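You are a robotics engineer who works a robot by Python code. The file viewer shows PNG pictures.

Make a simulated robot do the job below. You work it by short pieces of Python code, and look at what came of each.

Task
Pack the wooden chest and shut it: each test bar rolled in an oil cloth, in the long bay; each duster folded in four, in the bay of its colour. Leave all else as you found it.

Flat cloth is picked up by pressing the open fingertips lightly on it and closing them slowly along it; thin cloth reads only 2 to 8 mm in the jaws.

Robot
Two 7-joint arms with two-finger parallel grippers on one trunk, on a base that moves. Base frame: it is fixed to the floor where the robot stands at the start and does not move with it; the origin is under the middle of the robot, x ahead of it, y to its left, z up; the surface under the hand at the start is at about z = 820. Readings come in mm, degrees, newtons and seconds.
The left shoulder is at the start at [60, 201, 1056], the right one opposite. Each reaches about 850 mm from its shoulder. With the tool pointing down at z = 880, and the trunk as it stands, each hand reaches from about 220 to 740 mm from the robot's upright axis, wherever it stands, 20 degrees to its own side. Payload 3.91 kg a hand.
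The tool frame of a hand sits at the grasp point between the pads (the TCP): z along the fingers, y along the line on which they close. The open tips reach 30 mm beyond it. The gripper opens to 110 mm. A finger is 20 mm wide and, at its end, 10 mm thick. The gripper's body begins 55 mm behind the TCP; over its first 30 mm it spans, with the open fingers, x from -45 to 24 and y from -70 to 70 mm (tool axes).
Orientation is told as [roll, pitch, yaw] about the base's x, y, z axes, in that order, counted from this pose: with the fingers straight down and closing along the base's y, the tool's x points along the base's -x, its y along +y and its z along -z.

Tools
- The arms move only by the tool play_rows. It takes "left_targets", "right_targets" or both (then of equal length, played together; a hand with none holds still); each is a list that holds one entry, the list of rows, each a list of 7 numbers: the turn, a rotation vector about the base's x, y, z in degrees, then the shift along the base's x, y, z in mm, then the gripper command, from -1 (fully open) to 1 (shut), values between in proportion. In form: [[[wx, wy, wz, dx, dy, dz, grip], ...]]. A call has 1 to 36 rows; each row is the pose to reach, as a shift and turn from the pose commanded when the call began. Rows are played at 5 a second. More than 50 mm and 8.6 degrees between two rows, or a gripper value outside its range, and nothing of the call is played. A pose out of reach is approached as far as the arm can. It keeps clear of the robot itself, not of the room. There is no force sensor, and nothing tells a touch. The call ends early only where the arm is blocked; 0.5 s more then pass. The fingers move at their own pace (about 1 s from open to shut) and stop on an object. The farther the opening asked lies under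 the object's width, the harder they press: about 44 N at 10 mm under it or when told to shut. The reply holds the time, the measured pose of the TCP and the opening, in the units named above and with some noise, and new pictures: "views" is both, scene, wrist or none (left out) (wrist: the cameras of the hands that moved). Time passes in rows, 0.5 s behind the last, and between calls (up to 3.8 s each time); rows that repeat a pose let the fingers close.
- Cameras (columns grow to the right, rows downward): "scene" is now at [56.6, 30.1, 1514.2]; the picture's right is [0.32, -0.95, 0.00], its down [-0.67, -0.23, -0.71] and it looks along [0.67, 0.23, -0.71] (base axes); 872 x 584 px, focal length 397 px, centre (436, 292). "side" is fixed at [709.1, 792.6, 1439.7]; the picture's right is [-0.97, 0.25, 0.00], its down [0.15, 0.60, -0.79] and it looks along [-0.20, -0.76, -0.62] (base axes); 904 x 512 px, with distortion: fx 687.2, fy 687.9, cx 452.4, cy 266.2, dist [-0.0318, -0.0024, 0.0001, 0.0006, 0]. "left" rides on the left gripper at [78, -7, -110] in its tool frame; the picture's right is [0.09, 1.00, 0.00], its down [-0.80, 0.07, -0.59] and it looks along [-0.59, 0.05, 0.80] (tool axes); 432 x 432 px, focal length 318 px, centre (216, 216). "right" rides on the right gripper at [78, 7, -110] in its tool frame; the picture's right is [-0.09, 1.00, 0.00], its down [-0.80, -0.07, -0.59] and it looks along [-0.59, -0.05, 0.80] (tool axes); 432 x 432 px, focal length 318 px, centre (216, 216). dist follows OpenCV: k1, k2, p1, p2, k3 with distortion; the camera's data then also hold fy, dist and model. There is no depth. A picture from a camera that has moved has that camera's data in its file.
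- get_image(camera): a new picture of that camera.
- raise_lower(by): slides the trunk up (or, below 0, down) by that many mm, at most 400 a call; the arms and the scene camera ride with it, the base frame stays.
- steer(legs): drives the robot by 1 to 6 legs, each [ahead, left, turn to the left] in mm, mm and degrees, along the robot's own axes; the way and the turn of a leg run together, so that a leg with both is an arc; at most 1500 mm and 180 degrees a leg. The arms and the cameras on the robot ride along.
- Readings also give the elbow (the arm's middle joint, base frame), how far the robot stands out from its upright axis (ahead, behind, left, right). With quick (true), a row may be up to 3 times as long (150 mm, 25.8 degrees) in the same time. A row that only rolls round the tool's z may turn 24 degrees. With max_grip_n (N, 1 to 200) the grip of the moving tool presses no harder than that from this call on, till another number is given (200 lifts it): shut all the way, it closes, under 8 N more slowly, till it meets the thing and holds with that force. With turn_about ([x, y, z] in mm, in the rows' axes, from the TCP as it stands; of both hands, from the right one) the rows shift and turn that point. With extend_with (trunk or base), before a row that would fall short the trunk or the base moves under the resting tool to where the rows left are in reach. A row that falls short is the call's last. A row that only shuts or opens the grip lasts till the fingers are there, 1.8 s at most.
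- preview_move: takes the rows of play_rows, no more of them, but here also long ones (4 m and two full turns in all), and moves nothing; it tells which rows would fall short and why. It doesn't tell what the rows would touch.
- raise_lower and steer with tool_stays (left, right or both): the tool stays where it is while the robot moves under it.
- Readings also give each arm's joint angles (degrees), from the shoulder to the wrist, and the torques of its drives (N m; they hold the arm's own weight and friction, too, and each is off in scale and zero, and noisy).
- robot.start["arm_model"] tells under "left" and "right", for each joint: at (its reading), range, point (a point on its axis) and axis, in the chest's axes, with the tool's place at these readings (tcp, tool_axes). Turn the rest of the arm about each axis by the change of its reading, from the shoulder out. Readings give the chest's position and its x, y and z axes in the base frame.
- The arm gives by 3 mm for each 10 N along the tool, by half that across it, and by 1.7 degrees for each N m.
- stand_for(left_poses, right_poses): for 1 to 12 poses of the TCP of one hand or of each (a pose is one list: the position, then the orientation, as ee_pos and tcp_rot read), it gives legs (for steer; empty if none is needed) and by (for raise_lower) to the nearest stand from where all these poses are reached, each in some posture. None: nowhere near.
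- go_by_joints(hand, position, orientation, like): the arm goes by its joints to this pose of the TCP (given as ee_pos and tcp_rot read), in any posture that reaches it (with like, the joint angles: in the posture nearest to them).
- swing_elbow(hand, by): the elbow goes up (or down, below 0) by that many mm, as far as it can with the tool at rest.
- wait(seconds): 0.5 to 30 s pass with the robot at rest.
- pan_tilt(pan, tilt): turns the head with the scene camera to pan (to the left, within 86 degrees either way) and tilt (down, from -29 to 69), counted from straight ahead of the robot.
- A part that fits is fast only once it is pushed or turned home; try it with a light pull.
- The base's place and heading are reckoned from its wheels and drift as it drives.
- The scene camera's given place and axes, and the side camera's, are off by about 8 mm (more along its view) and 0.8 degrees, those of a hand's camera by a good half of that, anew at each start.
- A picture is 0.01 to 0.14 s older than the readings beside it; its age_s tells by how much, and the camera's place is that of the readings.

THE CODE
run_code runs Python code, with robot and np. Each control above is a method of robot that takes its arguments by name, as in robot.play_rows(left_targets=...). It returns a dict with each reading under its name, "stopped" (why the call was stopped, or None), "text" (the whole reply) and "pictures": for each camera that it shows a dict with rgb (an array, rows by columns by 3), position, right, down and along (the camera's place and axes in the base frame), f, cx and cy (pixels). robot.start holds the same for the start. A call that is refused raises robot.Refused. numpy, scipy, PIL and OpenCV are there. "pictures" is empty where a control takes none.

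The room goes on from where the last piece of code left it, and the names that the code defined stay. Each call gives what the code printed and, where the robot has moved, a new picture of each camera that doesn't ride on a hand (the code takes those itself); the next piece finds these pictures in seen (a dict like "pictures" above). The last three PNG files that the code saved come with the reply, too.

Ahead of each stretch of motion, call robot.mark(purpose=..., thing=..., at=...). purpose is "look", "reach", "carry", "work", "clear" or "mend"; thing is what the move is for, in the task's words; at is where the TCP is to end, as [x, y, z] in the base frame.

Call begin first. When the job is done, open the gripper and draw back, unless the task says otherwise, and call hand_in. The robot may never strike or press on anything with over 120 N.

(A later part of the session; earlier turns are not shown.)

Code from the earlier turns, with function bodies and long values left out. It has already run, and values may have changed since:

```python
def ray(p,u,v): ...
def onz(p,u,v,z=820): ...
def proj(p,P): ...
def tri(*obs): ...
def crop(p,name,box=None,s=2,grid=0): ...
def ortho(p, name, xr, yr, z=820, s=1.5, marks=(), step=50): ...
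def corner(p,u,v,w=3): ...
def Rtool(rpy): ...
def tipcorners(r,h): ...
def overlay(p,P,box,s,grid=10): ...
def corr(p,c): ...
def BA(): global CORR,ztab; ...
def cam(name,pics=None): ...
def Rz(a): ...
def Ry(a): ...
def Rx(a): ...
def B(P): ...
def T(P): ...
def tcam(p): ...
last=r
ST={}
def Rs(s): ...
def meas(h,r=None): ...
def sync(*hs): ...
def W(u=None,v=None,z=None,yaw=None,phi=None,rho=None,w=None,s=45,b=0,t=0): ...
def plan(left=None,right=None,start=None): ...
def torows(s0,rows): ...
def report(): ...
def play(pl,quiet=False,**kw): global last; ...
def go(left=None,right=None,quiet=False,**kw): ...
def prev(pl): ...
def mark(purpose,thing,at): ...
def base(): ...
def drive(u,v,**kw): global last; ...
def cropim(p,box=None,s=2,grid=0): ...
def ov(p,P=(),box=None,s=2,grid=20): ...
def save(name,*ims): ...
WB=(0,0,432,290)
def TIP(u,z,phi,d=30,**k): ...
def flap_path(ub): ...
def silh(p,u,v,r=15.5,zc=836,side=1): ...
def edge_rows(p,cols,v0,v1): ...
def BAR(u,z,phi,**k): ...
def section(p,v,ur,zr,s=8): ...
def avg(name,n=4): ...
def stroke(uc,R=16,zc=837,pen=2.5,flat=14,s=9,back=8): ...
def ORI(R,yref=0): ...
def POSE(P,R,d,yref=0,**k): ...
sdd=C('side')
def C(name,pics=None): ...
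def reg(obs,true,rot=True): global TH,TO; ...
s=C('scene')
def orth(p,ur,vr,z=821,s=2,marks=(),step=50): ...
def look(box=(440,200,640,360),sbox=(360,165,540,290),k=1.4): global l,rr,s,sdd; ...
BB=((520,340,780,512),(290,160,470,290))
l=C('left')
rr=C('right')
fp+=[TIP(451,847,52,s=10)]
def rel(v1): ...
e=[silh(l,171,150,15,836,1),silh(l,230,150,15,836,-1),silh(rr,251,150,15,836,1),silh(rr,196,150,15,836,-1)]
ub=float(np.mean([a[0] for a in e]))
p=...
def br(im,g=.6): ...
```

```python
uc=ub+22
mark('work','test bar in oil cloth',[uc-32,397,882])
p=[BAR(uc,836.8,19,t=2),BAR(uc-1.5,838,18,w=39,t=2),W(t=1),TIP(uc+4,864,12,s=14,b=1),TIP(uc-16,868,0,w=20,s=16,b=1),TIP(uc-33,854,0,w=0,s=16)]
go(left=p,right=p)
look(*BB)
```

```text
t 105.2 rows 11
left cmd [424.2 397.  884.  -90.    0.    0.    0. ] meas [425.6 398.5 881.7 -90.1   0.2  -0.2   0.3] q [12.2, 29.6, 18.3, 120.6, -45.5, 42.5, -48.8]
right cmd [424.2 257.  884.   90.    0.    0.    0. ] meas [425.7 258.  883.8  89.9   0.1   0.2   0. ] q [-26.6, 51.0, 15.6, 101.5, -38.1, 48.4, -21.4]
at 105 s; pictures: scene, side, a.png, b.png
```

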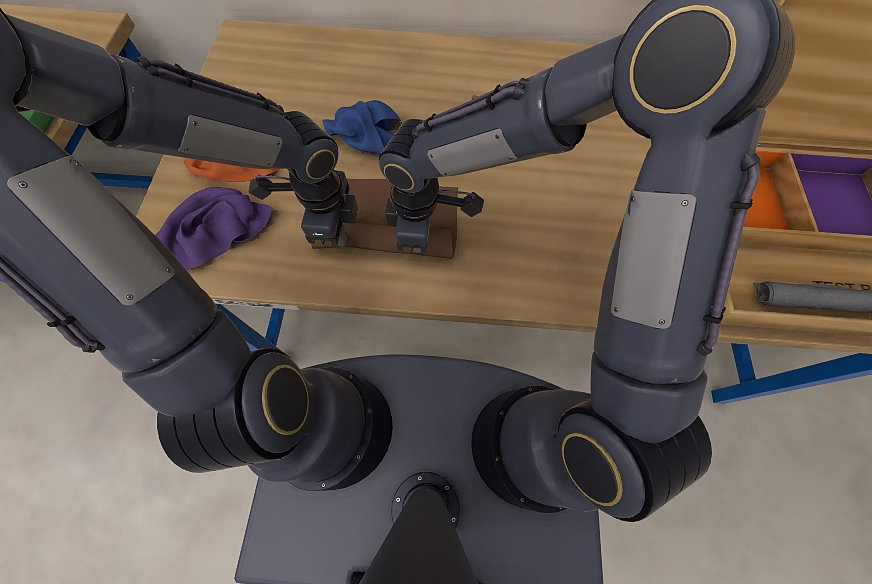

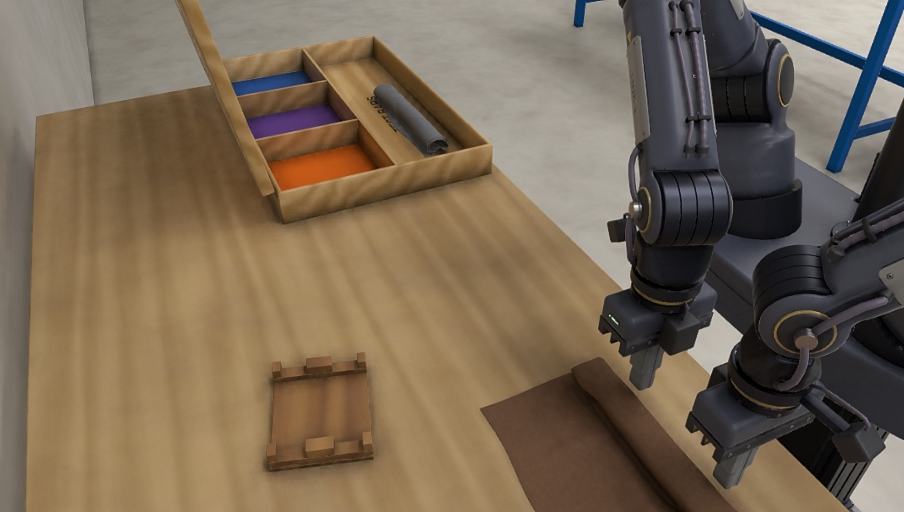

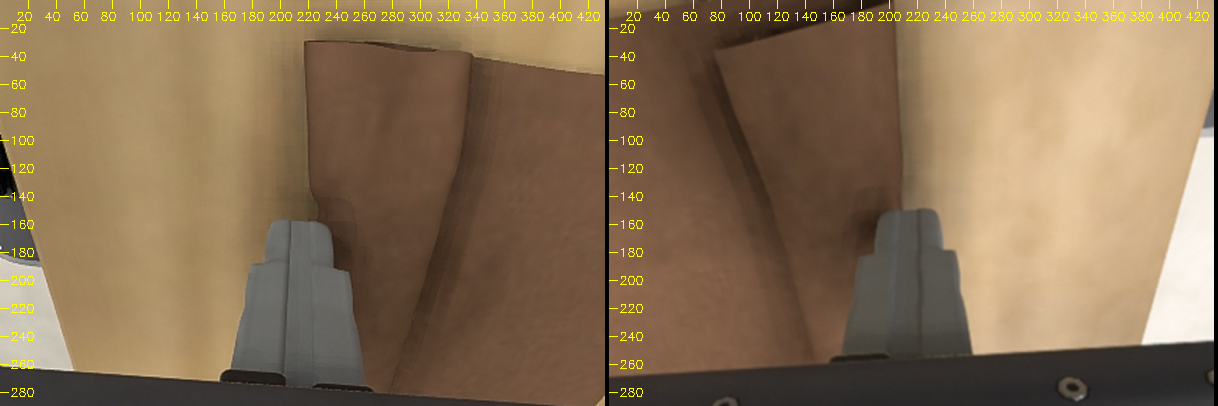

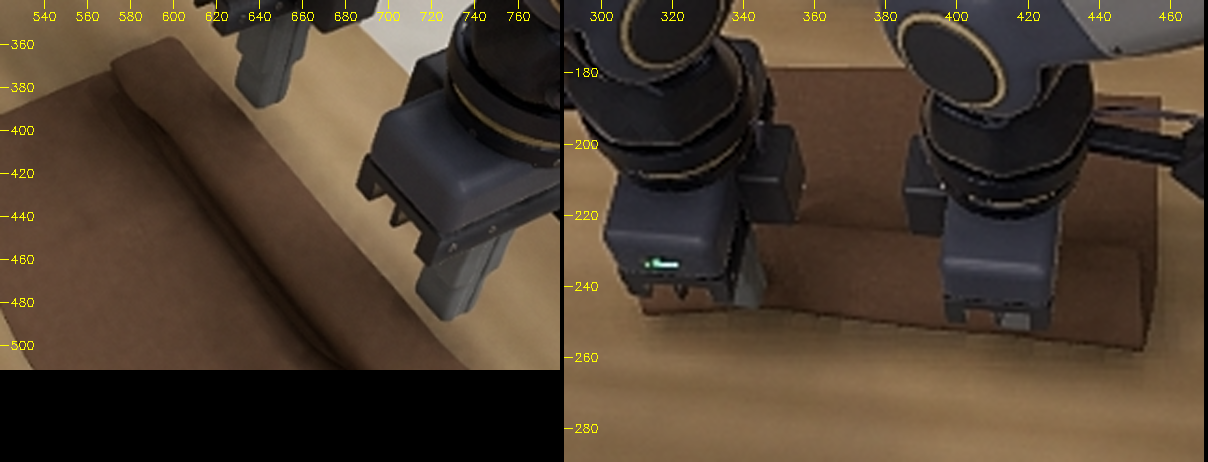

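```python
print('front',[silh(l,*a,0,835,-1) for a in((318,150),(290,255))],[silh(rr,*a,0,835,-1) for a in((117,150),(138,240))])
print('back',silh(l,222,140,0,830),silh(rr,208,140,0,830),[silh(s,c,v,10,831)-[10,0,0] for c,v in edge_rows(s,[315,355,370,385,440],238,264)])
print('far',onz(s,458,187),onz(s,370,178.5))
save('a.png',br(ov(sdd,[],(550,345,740,512),4)),br(ov(s,[],(335,210,465,270),5)))
```

```text
front [array([479.2, 407.8, 835. ]), array([481.6, 333.6, 835. ])] [array([476. , 254.3, 835. ]), array([479.5, 316.3, 835. ])]
back [429.4 406.6 830. ] [428.3 255.1 830. ] [array([438.2, 452.9, 831. ]), array([426.3, 375.2, 831. ]), array([424.7, 346.8, 831. ]), array([412.4, 317. , 831. ]), array([420.3, 215.5, 831. ])]
far [593.3 192.1 820. ] [596.6 374.4 820. ]
at 105 s; pictures: a.png
```

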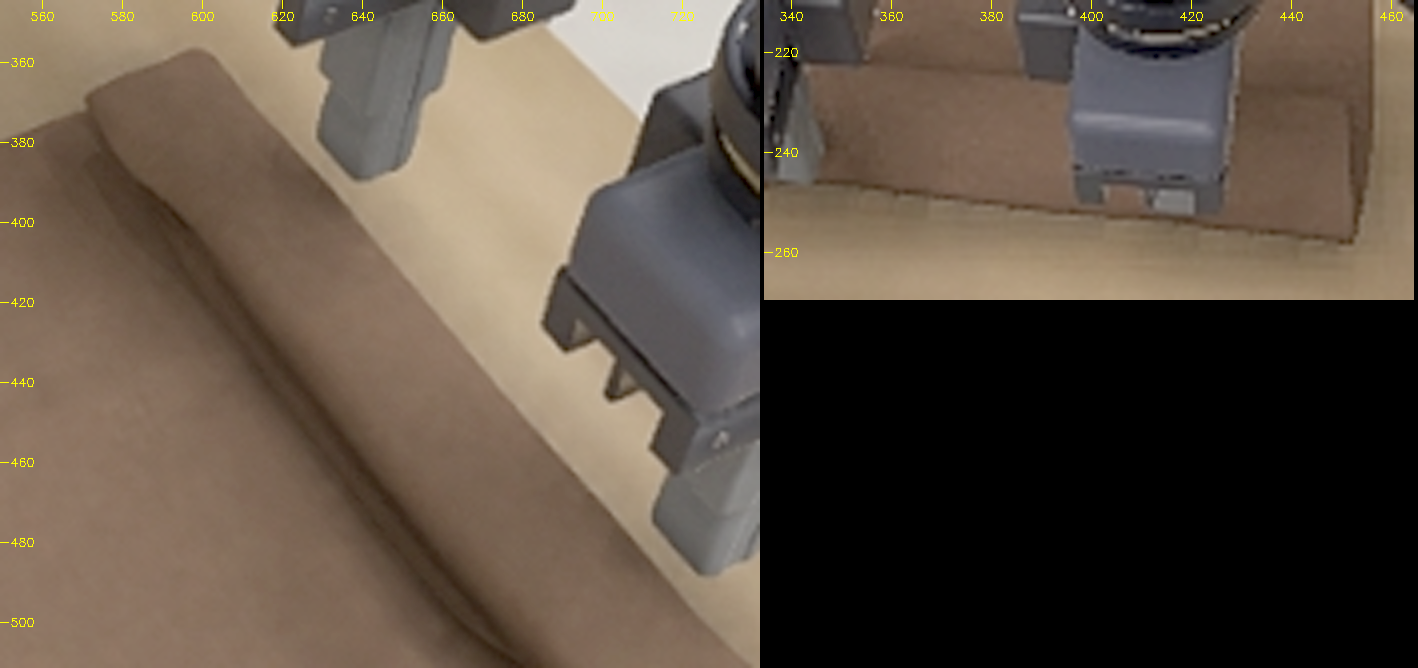

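```python
mark('work','test bar in oil cloth',[461,397,861])
p=[TIP(444,868,-8,w=46,s=16,b=1),BAR(456,862,-15,s=12,b=.8),BAR(460,837,-15,s=10),W(w=0,t=1)]
go(left=p,right=p)
assert last['left_width']>27 and last['right_width']>27
p=[BAR(461,841.5,-5,s=6,b=1),BAR(451,842,27,s=6)]
go(left=p,right=p)
look(*BB)
```

```text
t 108.0 rows 7
left cmd [454.2 397.  858.7 -90.  -15.    0.    0. ] meas [453.2 397.9 858.4 -90.1 -14.8  -0.2  29.1] q [3.5, 31.8, 5.5, 125.9, -73.8, 23.2, -22.6]
right cmd [454.2 257.  858.7  90.  -15.    0.    0. ] meas [454.7 258.  859.   90.  -14.8   0.1  29.6] q [-36.4, 52.5, 3.2, 106.1, -54.5, 34.3, -4.9]
t 109.9 rows 6
left cmd [461.2 397.  862.  -90.   27.    0.    0. ] meas [461.  397.6 860.1 -90.2  26.9   0.1  29.1] q [12.9, 49.2, 19.5, 93.0, -32.0, 73.7, -62.8]
right cmd [461.2 257.  862.   90.   27.    0.    0. ] meas [461.5 256.9 861.2  89.9  27.    0.1  29.5] q [-14.5, 67.5, 22.5, 74.9, -23.6, 76.0, -41.9]
at 110 s; pictures: scene, side, a.png, b.png
```

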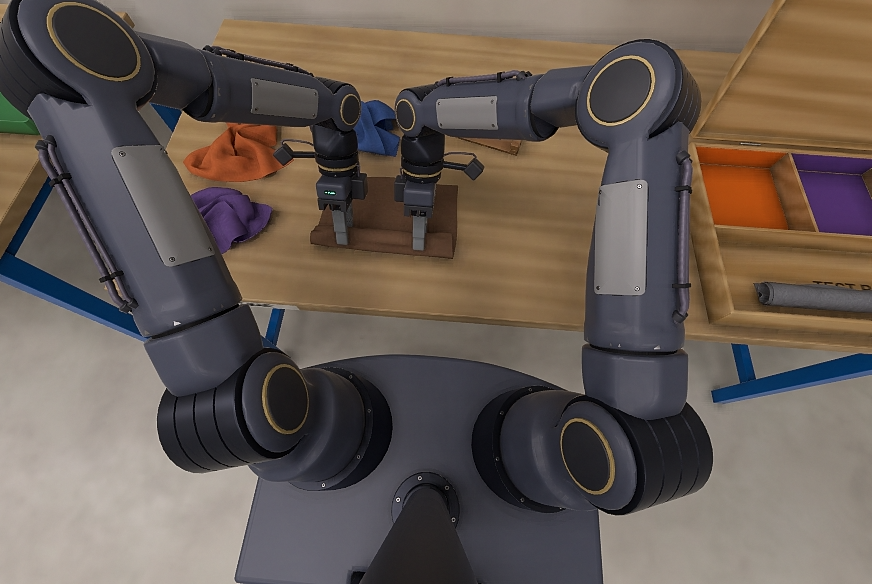

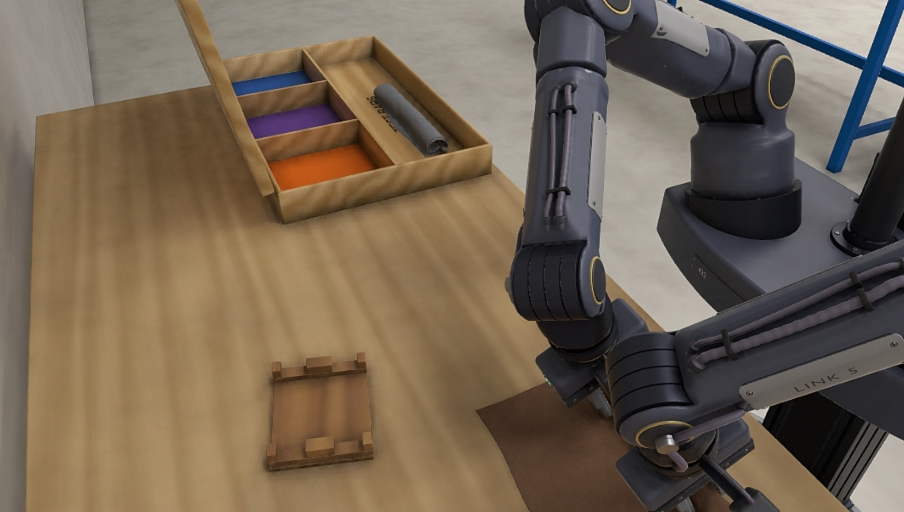

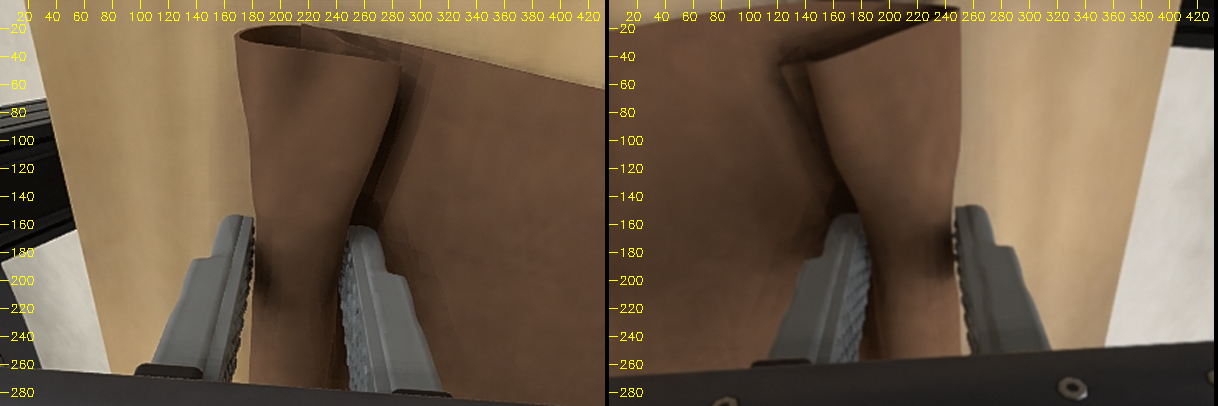

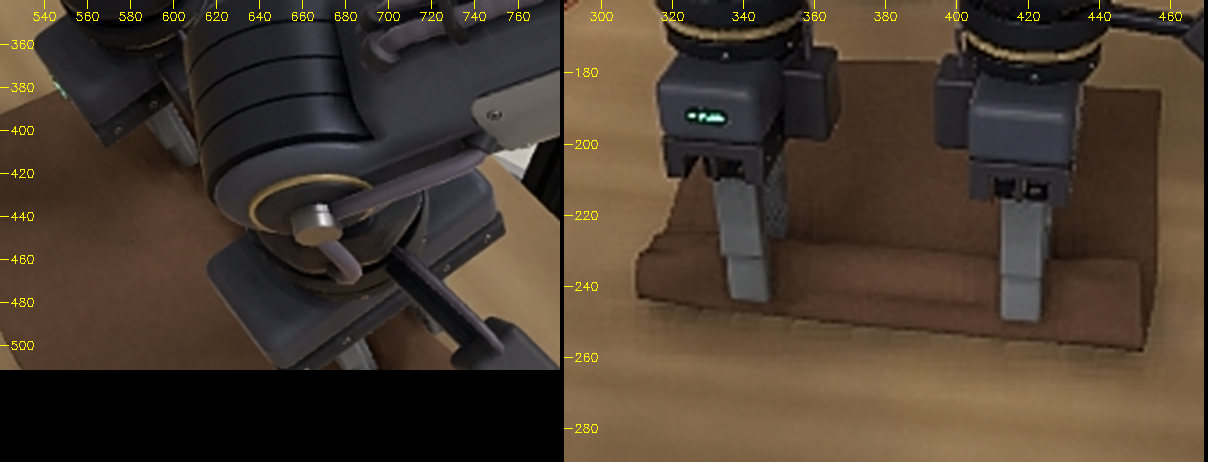

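```python
l=avg('left',2); rr=avg('right',2)
save('a.png',br(ov(l,[],(140,0,330,290),3)),br(ov(rr,[],(90,0,280,290),3)))
```

```text
at 110 s; pictures: a.png
```

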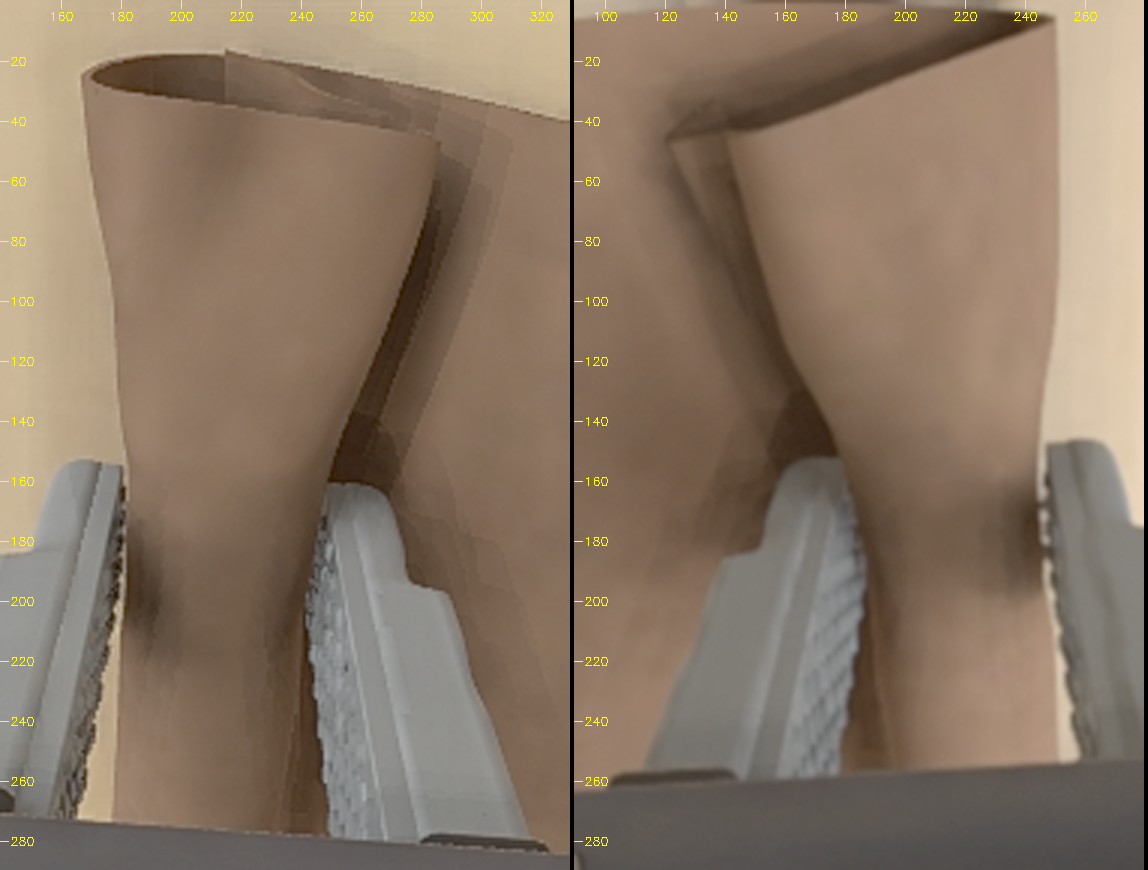

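```python
uc=459
mark('work','test bar in oil cloth',[uc-34,397,882])
p=[BAR(uc,839.5,25,t=2,b=.5),BAR(uc,837,19,t=1),BAR(uc-1.5,838,18,w=39,t=2),W(t=1),TIP(uc+4,864,12,s=14,b=1),TIP(uc-18,868,0,w=20,s=16,b=1),TIP(uc-38,854,0,w=0,s=16)]
go(left=p,right=p)
look(*BB)
```

```text
t 112.7 rows 12
left cmd [421. 397. 884. -90.   0.   0.   0.] meas [419.3 396.4 882.4 -90.   -0.2   0.    0. ] q [11.0, 29.2, 17.5, 121.8, -46.1, 41.5, -47.4]
right cmd [421. 257. 884.  90.   0.   0.   0.] meas [420.5 258.5 883.6  89.7  -0.1   0.1   0. ] q [-27.1, 50.7, 15.3, 102.4, -38.5, 48.0, -20.3]
at 113 s; pictures: scene, side, a.png, b.png
```

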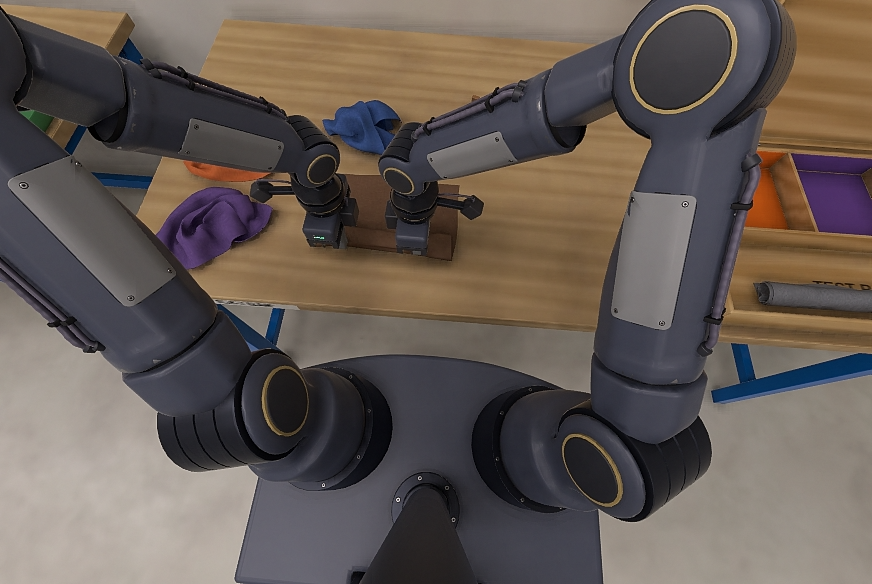

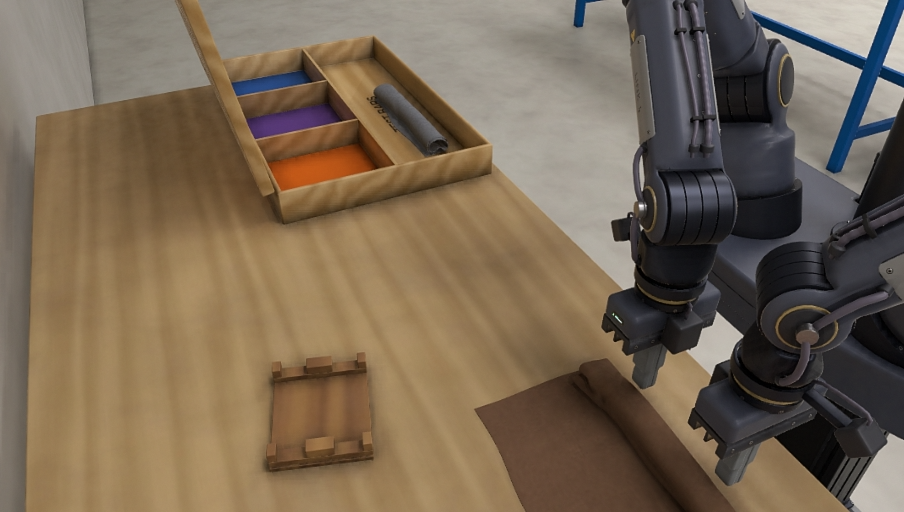

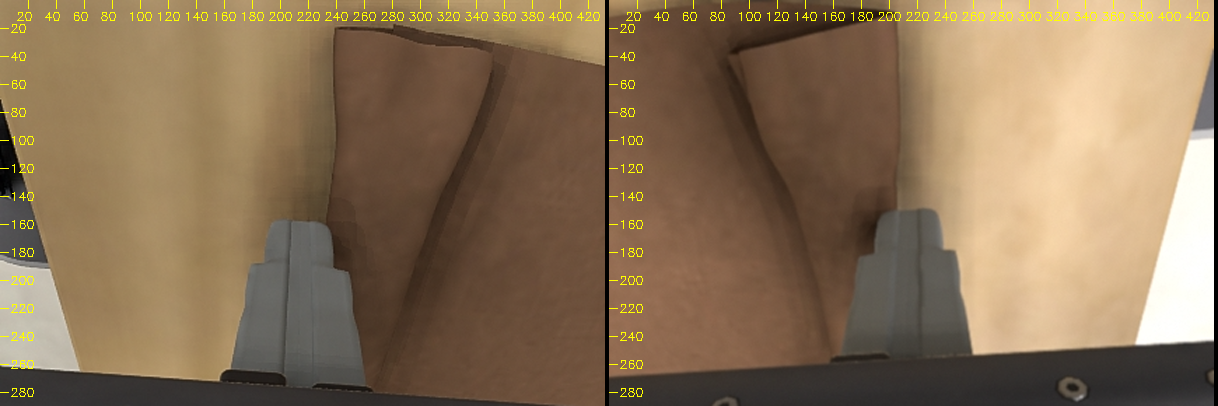

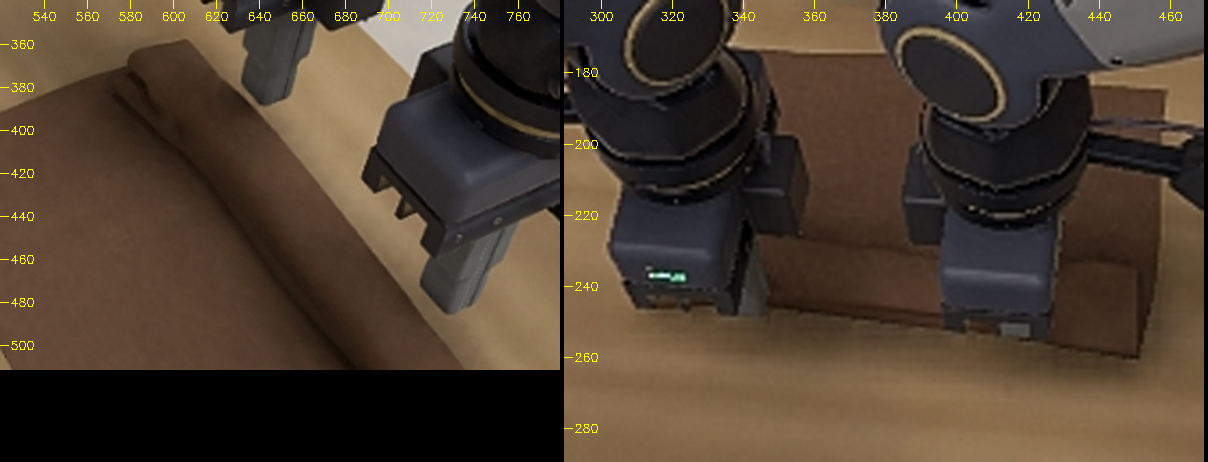

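```python
print('front',[silh(l,*a,0,835,-1) for a in((313,150),(280,250))],[silh(rr,*a,0,835,-1) for a in((131,150),(152,240))])
p,un=stroke(453,back=16); print(un)
p=[TIP(411,846,0,s=14,b=1)]+p+[TIP(un-20,866,0,s=18,b=1),TIP(un-46,855,0,s=18)]
mark('work','test bar in oil cloth',[un+6,397,881])
go(left=p,right=p)
look(*BB)
```

```text
front [array([470.7, 405.1, 835. ]), array([468.4, 335.7, 835. ])] [array([464.2, 252.7, 835. ]), array([466.1, 313.9, 835. ])]
499.70077223884977
t 116.9 rows 19
left cmd [453.7 397.  885.  -90.    0.    0.    0. ] meas [452.2 399.2 884.7 -90.   -0.2   0.    0. ] q [12.3, 32.5, 19.0, 115.0, -45.3, 45.1, -50.1]
right cmd [453.7 257.  885.   90.    0.    0.    0. ] meas [453.4 258.9 884.6  89.7  -0.1  -0.    0. ] q [-24.3, 53.1, 16.3, 96.4, -38.9, 51.2, -24.2]
at 117 s; pictures: scene, side, a.png, b.png
```

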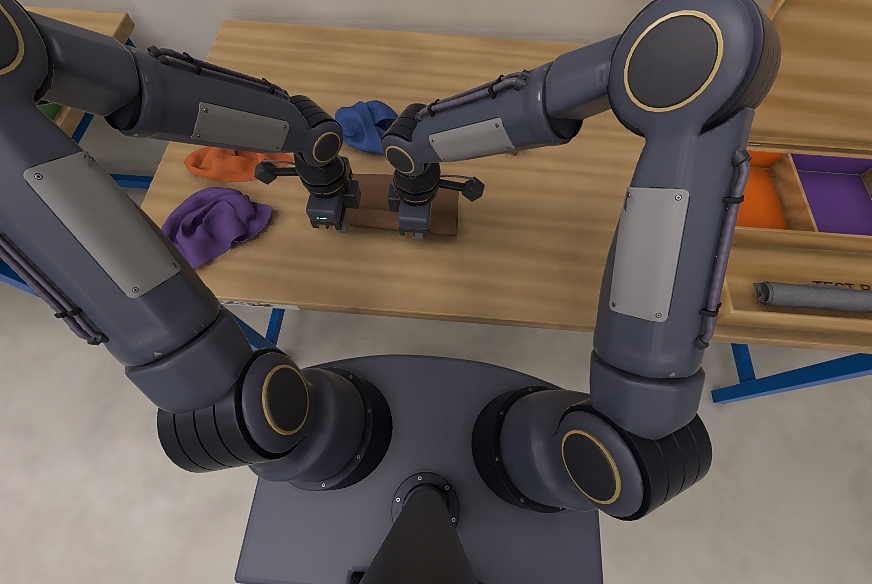

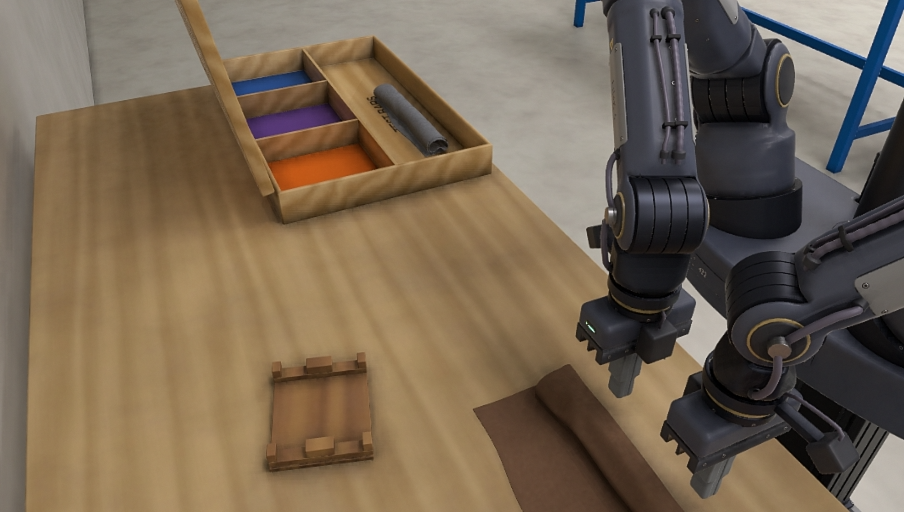

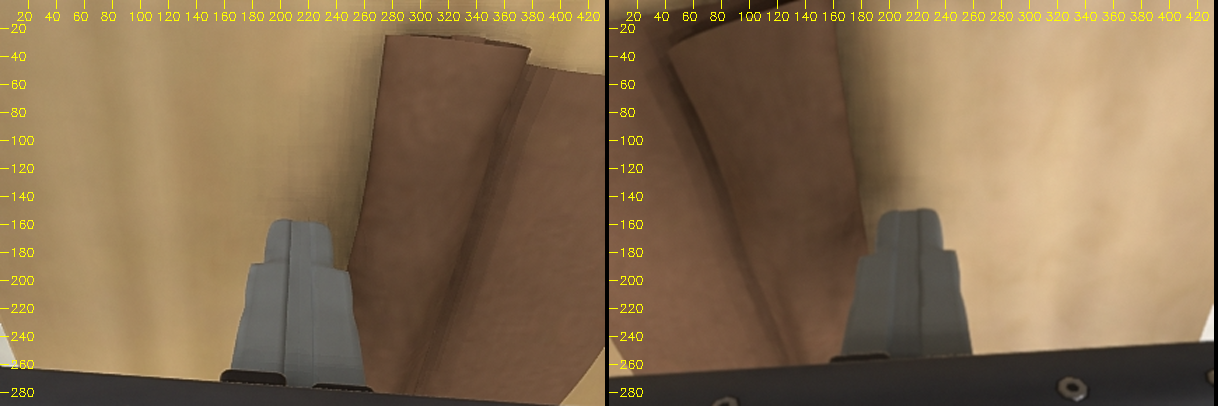

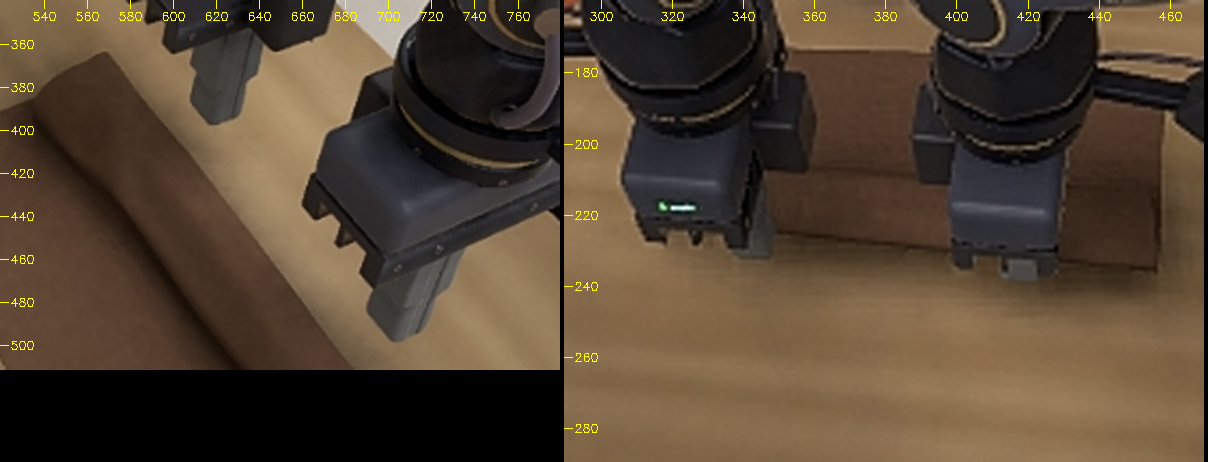

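```python
f=[silh(l,*a,0,837,-1) for a in((340,150),(302,250))]+[silh(rr,*a,0,837,-1) for a in((86,150),(120,240))]
print(f, silh(l,259,150,0,833),silh(rr,180,150,0,833))
uc=np.mean([a[0] for a in f])-18; print(uc)
p,un=stroke(uc+1,R=16.5,zc=837.5,back=10,flat=15); print(un)
p=p+[TIP(un-20,867,0,s=18,b=1),TIP(un-48,856,0,s=18)]
mark('work','test bar in oil cloth',[un+6,397,881])
go(left=p,right=p)
look((440,340,700,512),(290,140,470,270))
```

```text
[array([518.2, 409.1, 837. ]), array([516.3, 339.8, 837. ]), array([518.4, 250.1, 837. ]), array([517.3, 311.3, 837. ])] [477.7 403.4 833. ] [470.9 256.1 833. ]
499.53556350427175
548.9039241820093
t 121.1 rows 19
left cmd [500.9 397.  886.  -90.    0.    0.    0. ] meas [500.4 397.1 885.9 -90.   -0.2   0.    0. ] q [12.6, 37.7, 20.5, 104.9, -44.6, 50.1, -53.4]
right cmd [500.9 257.  886.   90.    0.    0.    0. ] meas [501.3 258.4 886.3  89.7  -0.1   0.1   0. ] q [-21.9, 56.3, 16.1, 87.0, -37.7, 55.6, -30.9]
at 121 s; pictures: scene, side, a.png, b.png
```

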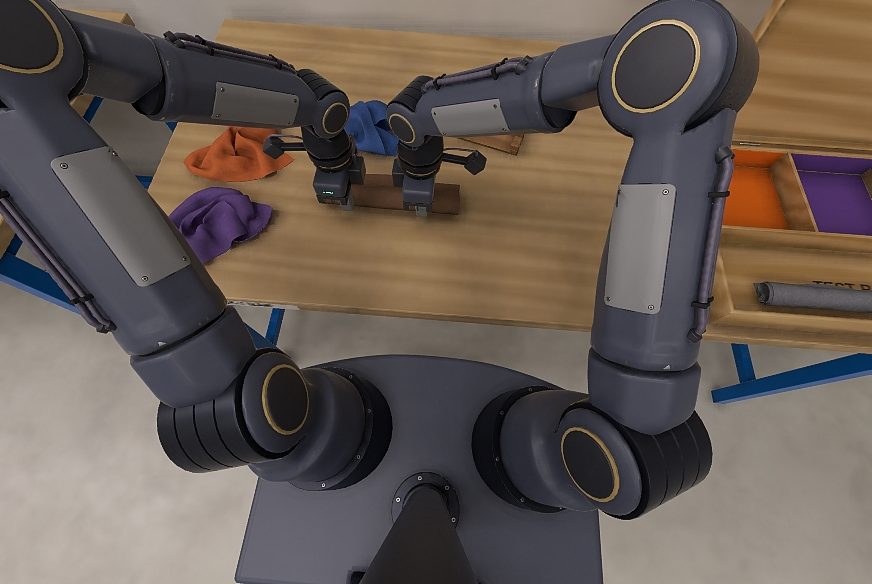

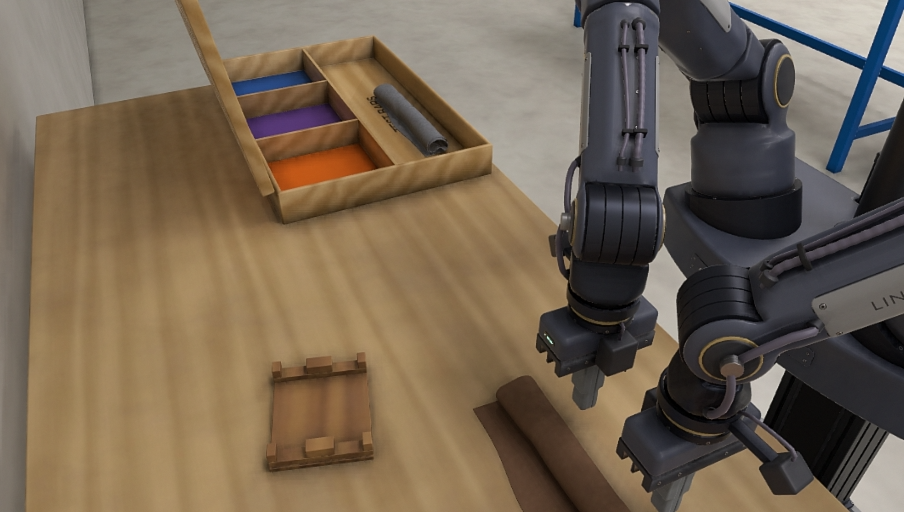

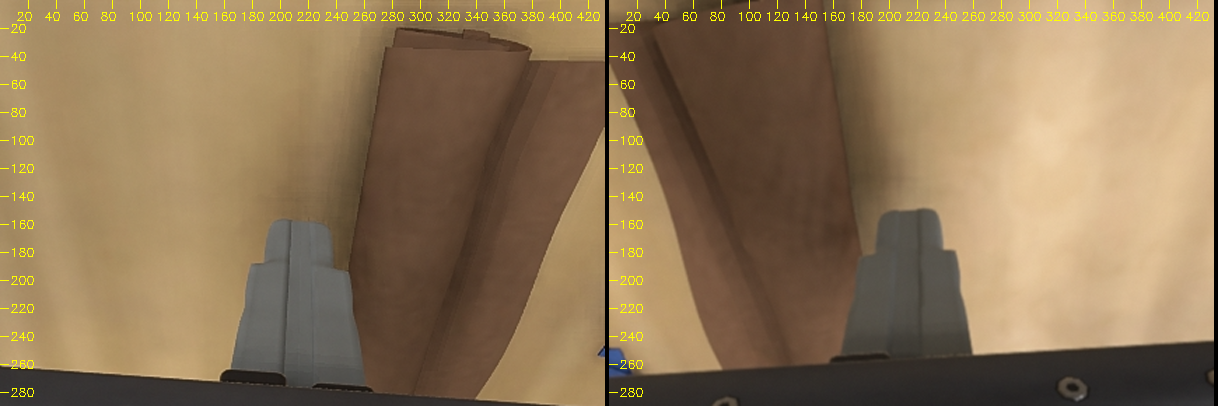

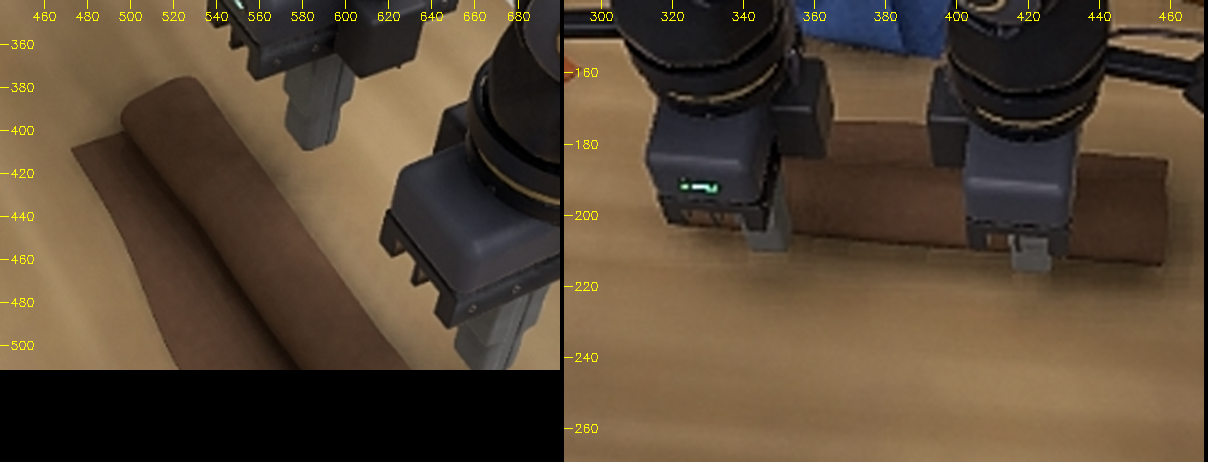

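```python
f=[silh(l,*a,0,837,-1) for a in((340,150),(302,250))]+[silh(rr,*a,0,837,-1) for a in((82,150),(120,240))]
uc=np.mean([a[0] for a in f])-18; print(uc)
p,un=stroke(uc+5,R=17,zc=838,back=13,flat=16); print(un)
mark('work','test bar in oil cloth',[un+8,397,882])
go(left=p+[W(z=910,s=20,b=1),W(480,520,990)],right=p+[W(z=910,s=20,b=1),W(un-4,327,915,w=62)])
look((440,340,700,512),(290,120,470,250))
```

```text
548.6398647817496
603.6758138983749
t 126.0 rows 22
left cmd [480. 520. 990. -90.   0.   0.   0.] meas [479.4 521.8 990.8 -90.   -0.2  -0.1   0. ] q [28.4, 19.2, 24.0, 100.7, -31.5, 62.9, -81.0]
right cmd [599.7 327.  915.   90.    0.    0.   62. ] meas [598.1 327.3 915.   90.    0.2  -0.2  61.8] q [-27.0, 73.1, 17.1, 47.2, -34.1, 75.9, -43.1]
at 126 s; pictures: scene, side, a.png, b.png
```

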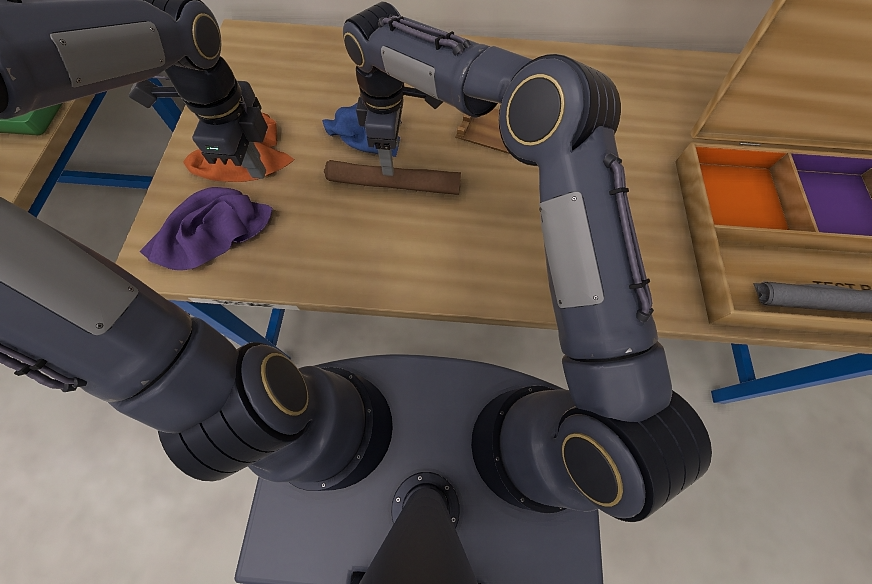

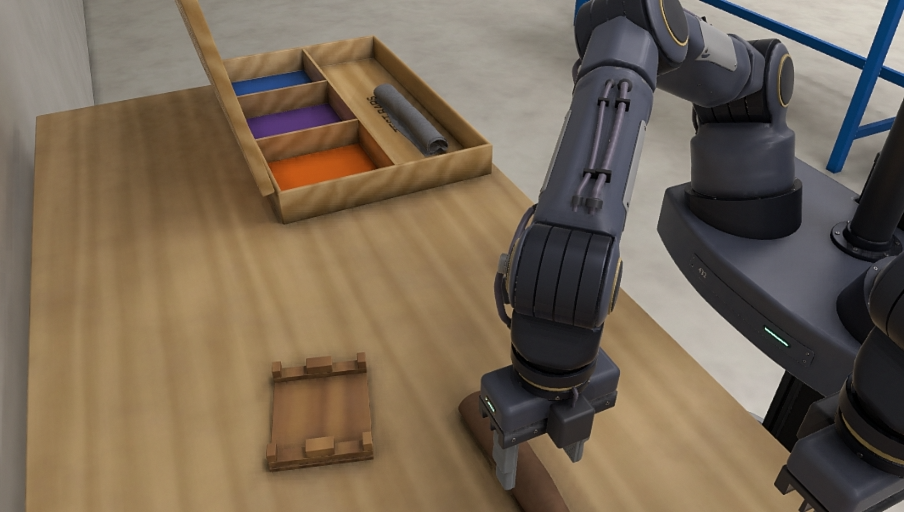

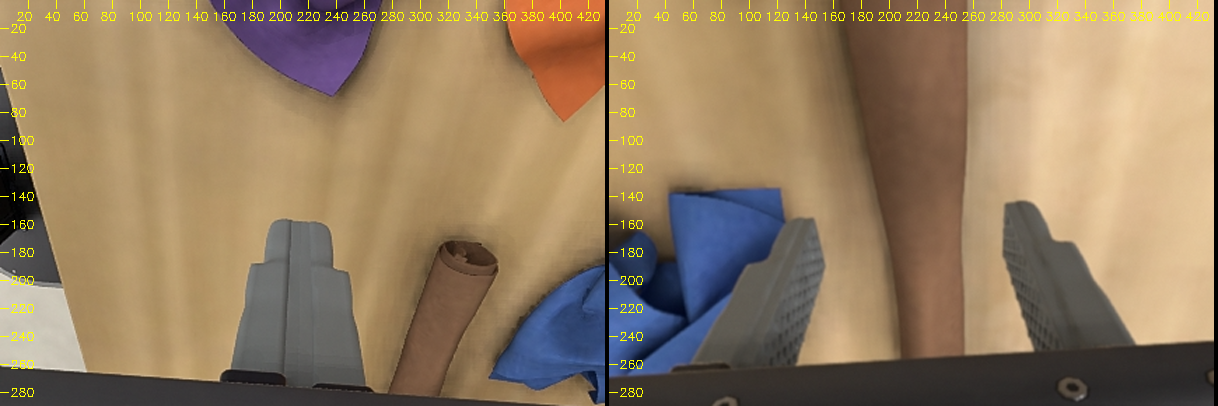

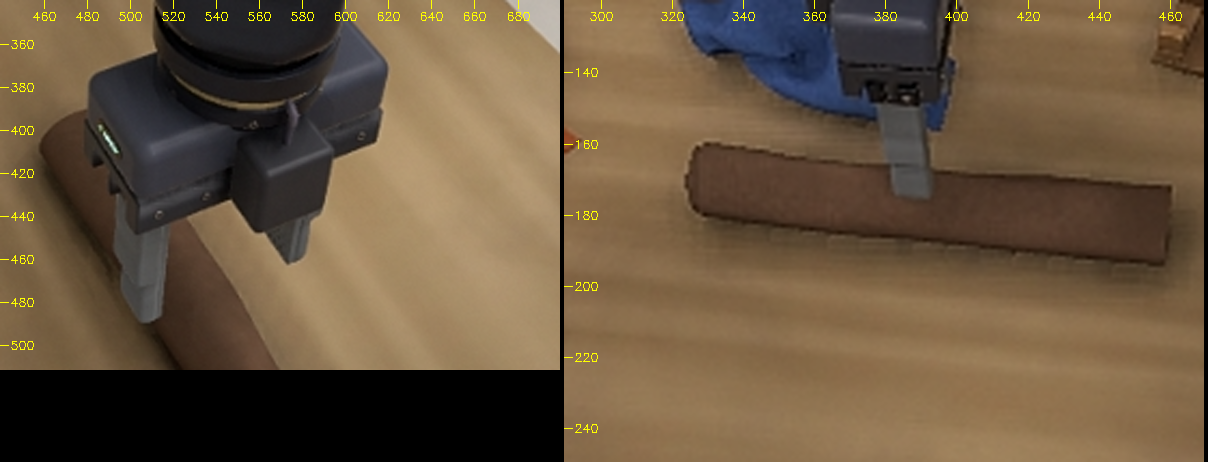

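```python
e=[silh(rr,184,110,19,838,-1),silh(rr,255,110,19,838,1)]; print(e); uc=np.mean([a[0] for a in e])
mark('reach','rolled test bar',[uc,327,857])
go(right=[W(uc,327,890,w=62,s=20,b=1),W(z=857,s=16),W(w=0,t=1)])
assert last['right_width']>28
pl=plan(right=[W(uc-5,z=935,s=22,b=1),W(490,-200,960,b=1),W(474,-490,945,90.5)])
prev(pl)
mark('carry','rolled test bar',[464,-490,862])
play(pl)
rr=C('right'); sdd=C('side'); s=C('scene')
DIV=[[515.2,-279,875.4],[519.3,-462,875.4],[520.5,-656,875.4]]
save('a.png',ov(sdd,[ST['right'][:3]],(280,0,520,180),3),ov(rr,DIV,WB,1.6))
```

```text
[array([595.6, 313. , 838. ]), array([593.3, 316.5, 838. ])]
t 128.2 rows 5
left cmd [480. 520. 990. -90.   0.   0.   0.] meas [479.5 521.8 990.6 -90.   -0.1   0.    0. ] q [28.3, 19.4, 23.9, 100.6, -31.6, 63.0, -80.8]
right cmd [594.4 327.  857.   90.    0.    0.    0. ] meas [593.9 329.7 857.6  90.    0.3  -0.   30.1] q [-24.9, 77.3, 17.8, 50.1, -37.1, 69.6, -41.0]
every row is in reach
t 133.1 rows 22
left cmd [480. 520. 990. -90.   0.   0.   0.] meas [478.2 519.5 989.9 -90.   -0.1   0.1   0. ] q [28.4, 19.4, 23.9, 100.6, -31.5, 63.0, -81.0]
right cmd [ 474.  -490.   945.    90.5    0.     0.     0. ] meas [ 474.3 -489.3  943.8   90.6    0.1    0.3   30.1] q [53.2, 49.3, 13.1, 34.4, -23.7, 82.5, -136.4]
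at 133 s; pictures: scene, side, a.png
```

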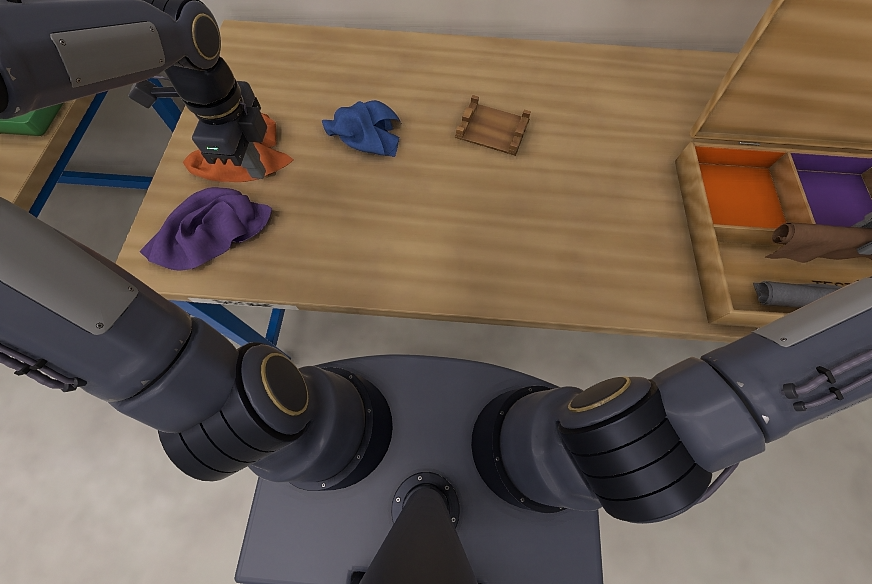

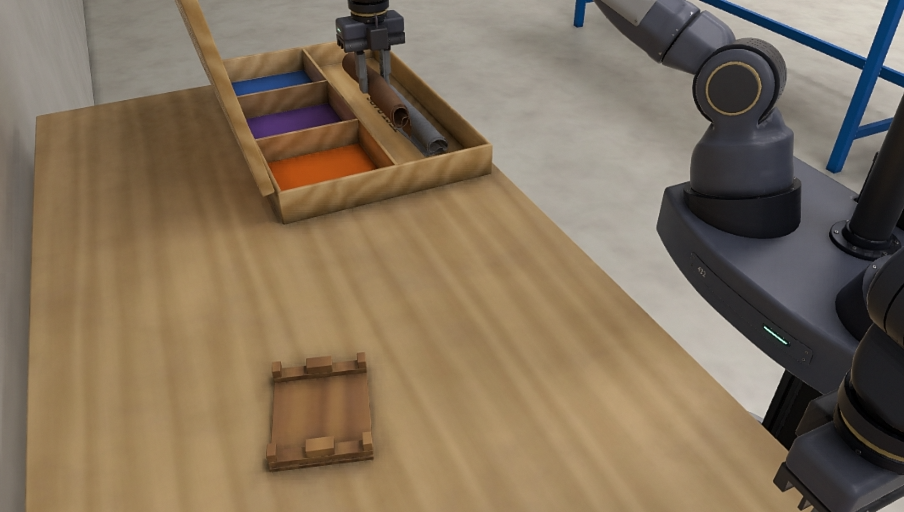

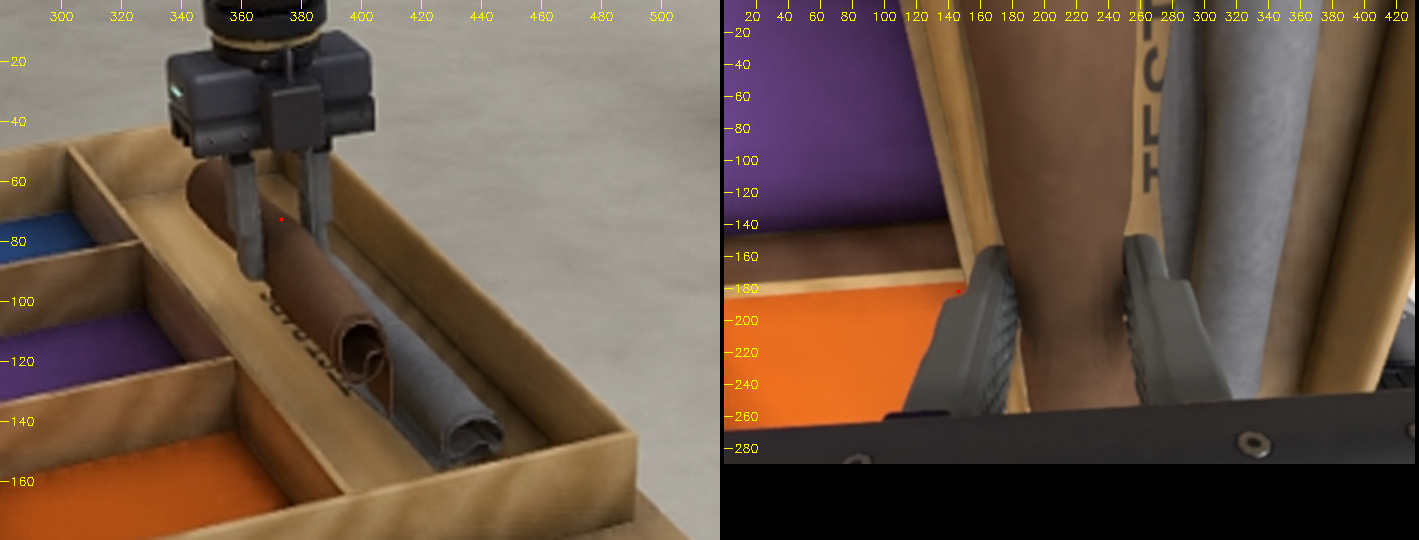

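```python
print(silh(rr,300,110,0,845),silh(rr,360,110,0,845),onz(rr,143,110,875.4))
go(right=[W(478,-492,892,s=18,b=1),W(464,-494,875,s=10,b=1),W(453,-495,866,s=10,b=.6),W(z=862,t=1.5)])
print(last['right_joint torques'])
mark('clear','rolled test bar',[453,-495,950])
go(right=[W(w=45,t=1),W(t=1),W(z=945,s=22,b=1),W(430,-250,1000,60)])
rr=C('right'); sdd=avg('side',2); s=C('scene')
save('a.png',ov(sdd,[],(340,60,480,170),5),ov(s,[],(700,220,872,340),4))
```

```text
[ 418.8 -489.6  845. ] [ 380.2 -486.7  845. ] [ 511.8 -506.6  875.4]
t 136.0 rows 9
left cmd [480. 520. 990. -90.   0.   0.   0.] meas [479.  519.3 990.8 -90.   -0.1   0.1   0. ] q [28.4, 19.5, 23.9, 100.6, -31.6, 63.0, -80.9]
right cmd [ 453.  -495.   862.    90.5    0.     0.     0. ] meas [ 454.5 -497.1  863.3   90.7   -0.2    0.    30.1] q [57.6, 52.6, 12.6, 42.0, -23.5, 70.9, -137.1]
[-3.16, -22.46, 1.46, -6.27, -0.26, 0.43, -0.04]
t 139.2 rows 12
left cmd [480. 520. 990. -90.   0.   0.   0.] meas [478.9 520.  989.6 -90.   -0.1   0.1   0. ] q [28.3, 19.5, 23.9, 100.4, -31.6, 63.2, -80.9]
right cmd [ 430. -250. 1000.   60.    0.    0.   45.] meas [ 429.4 -248.5 1001.1   59.9   -0.2   -0.3   45.1] q [39.9, 13.4, 12.8, 95.9, -23.5, 63.0, -78.3]
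at 139 s; pictures: scene, side, a.png
```

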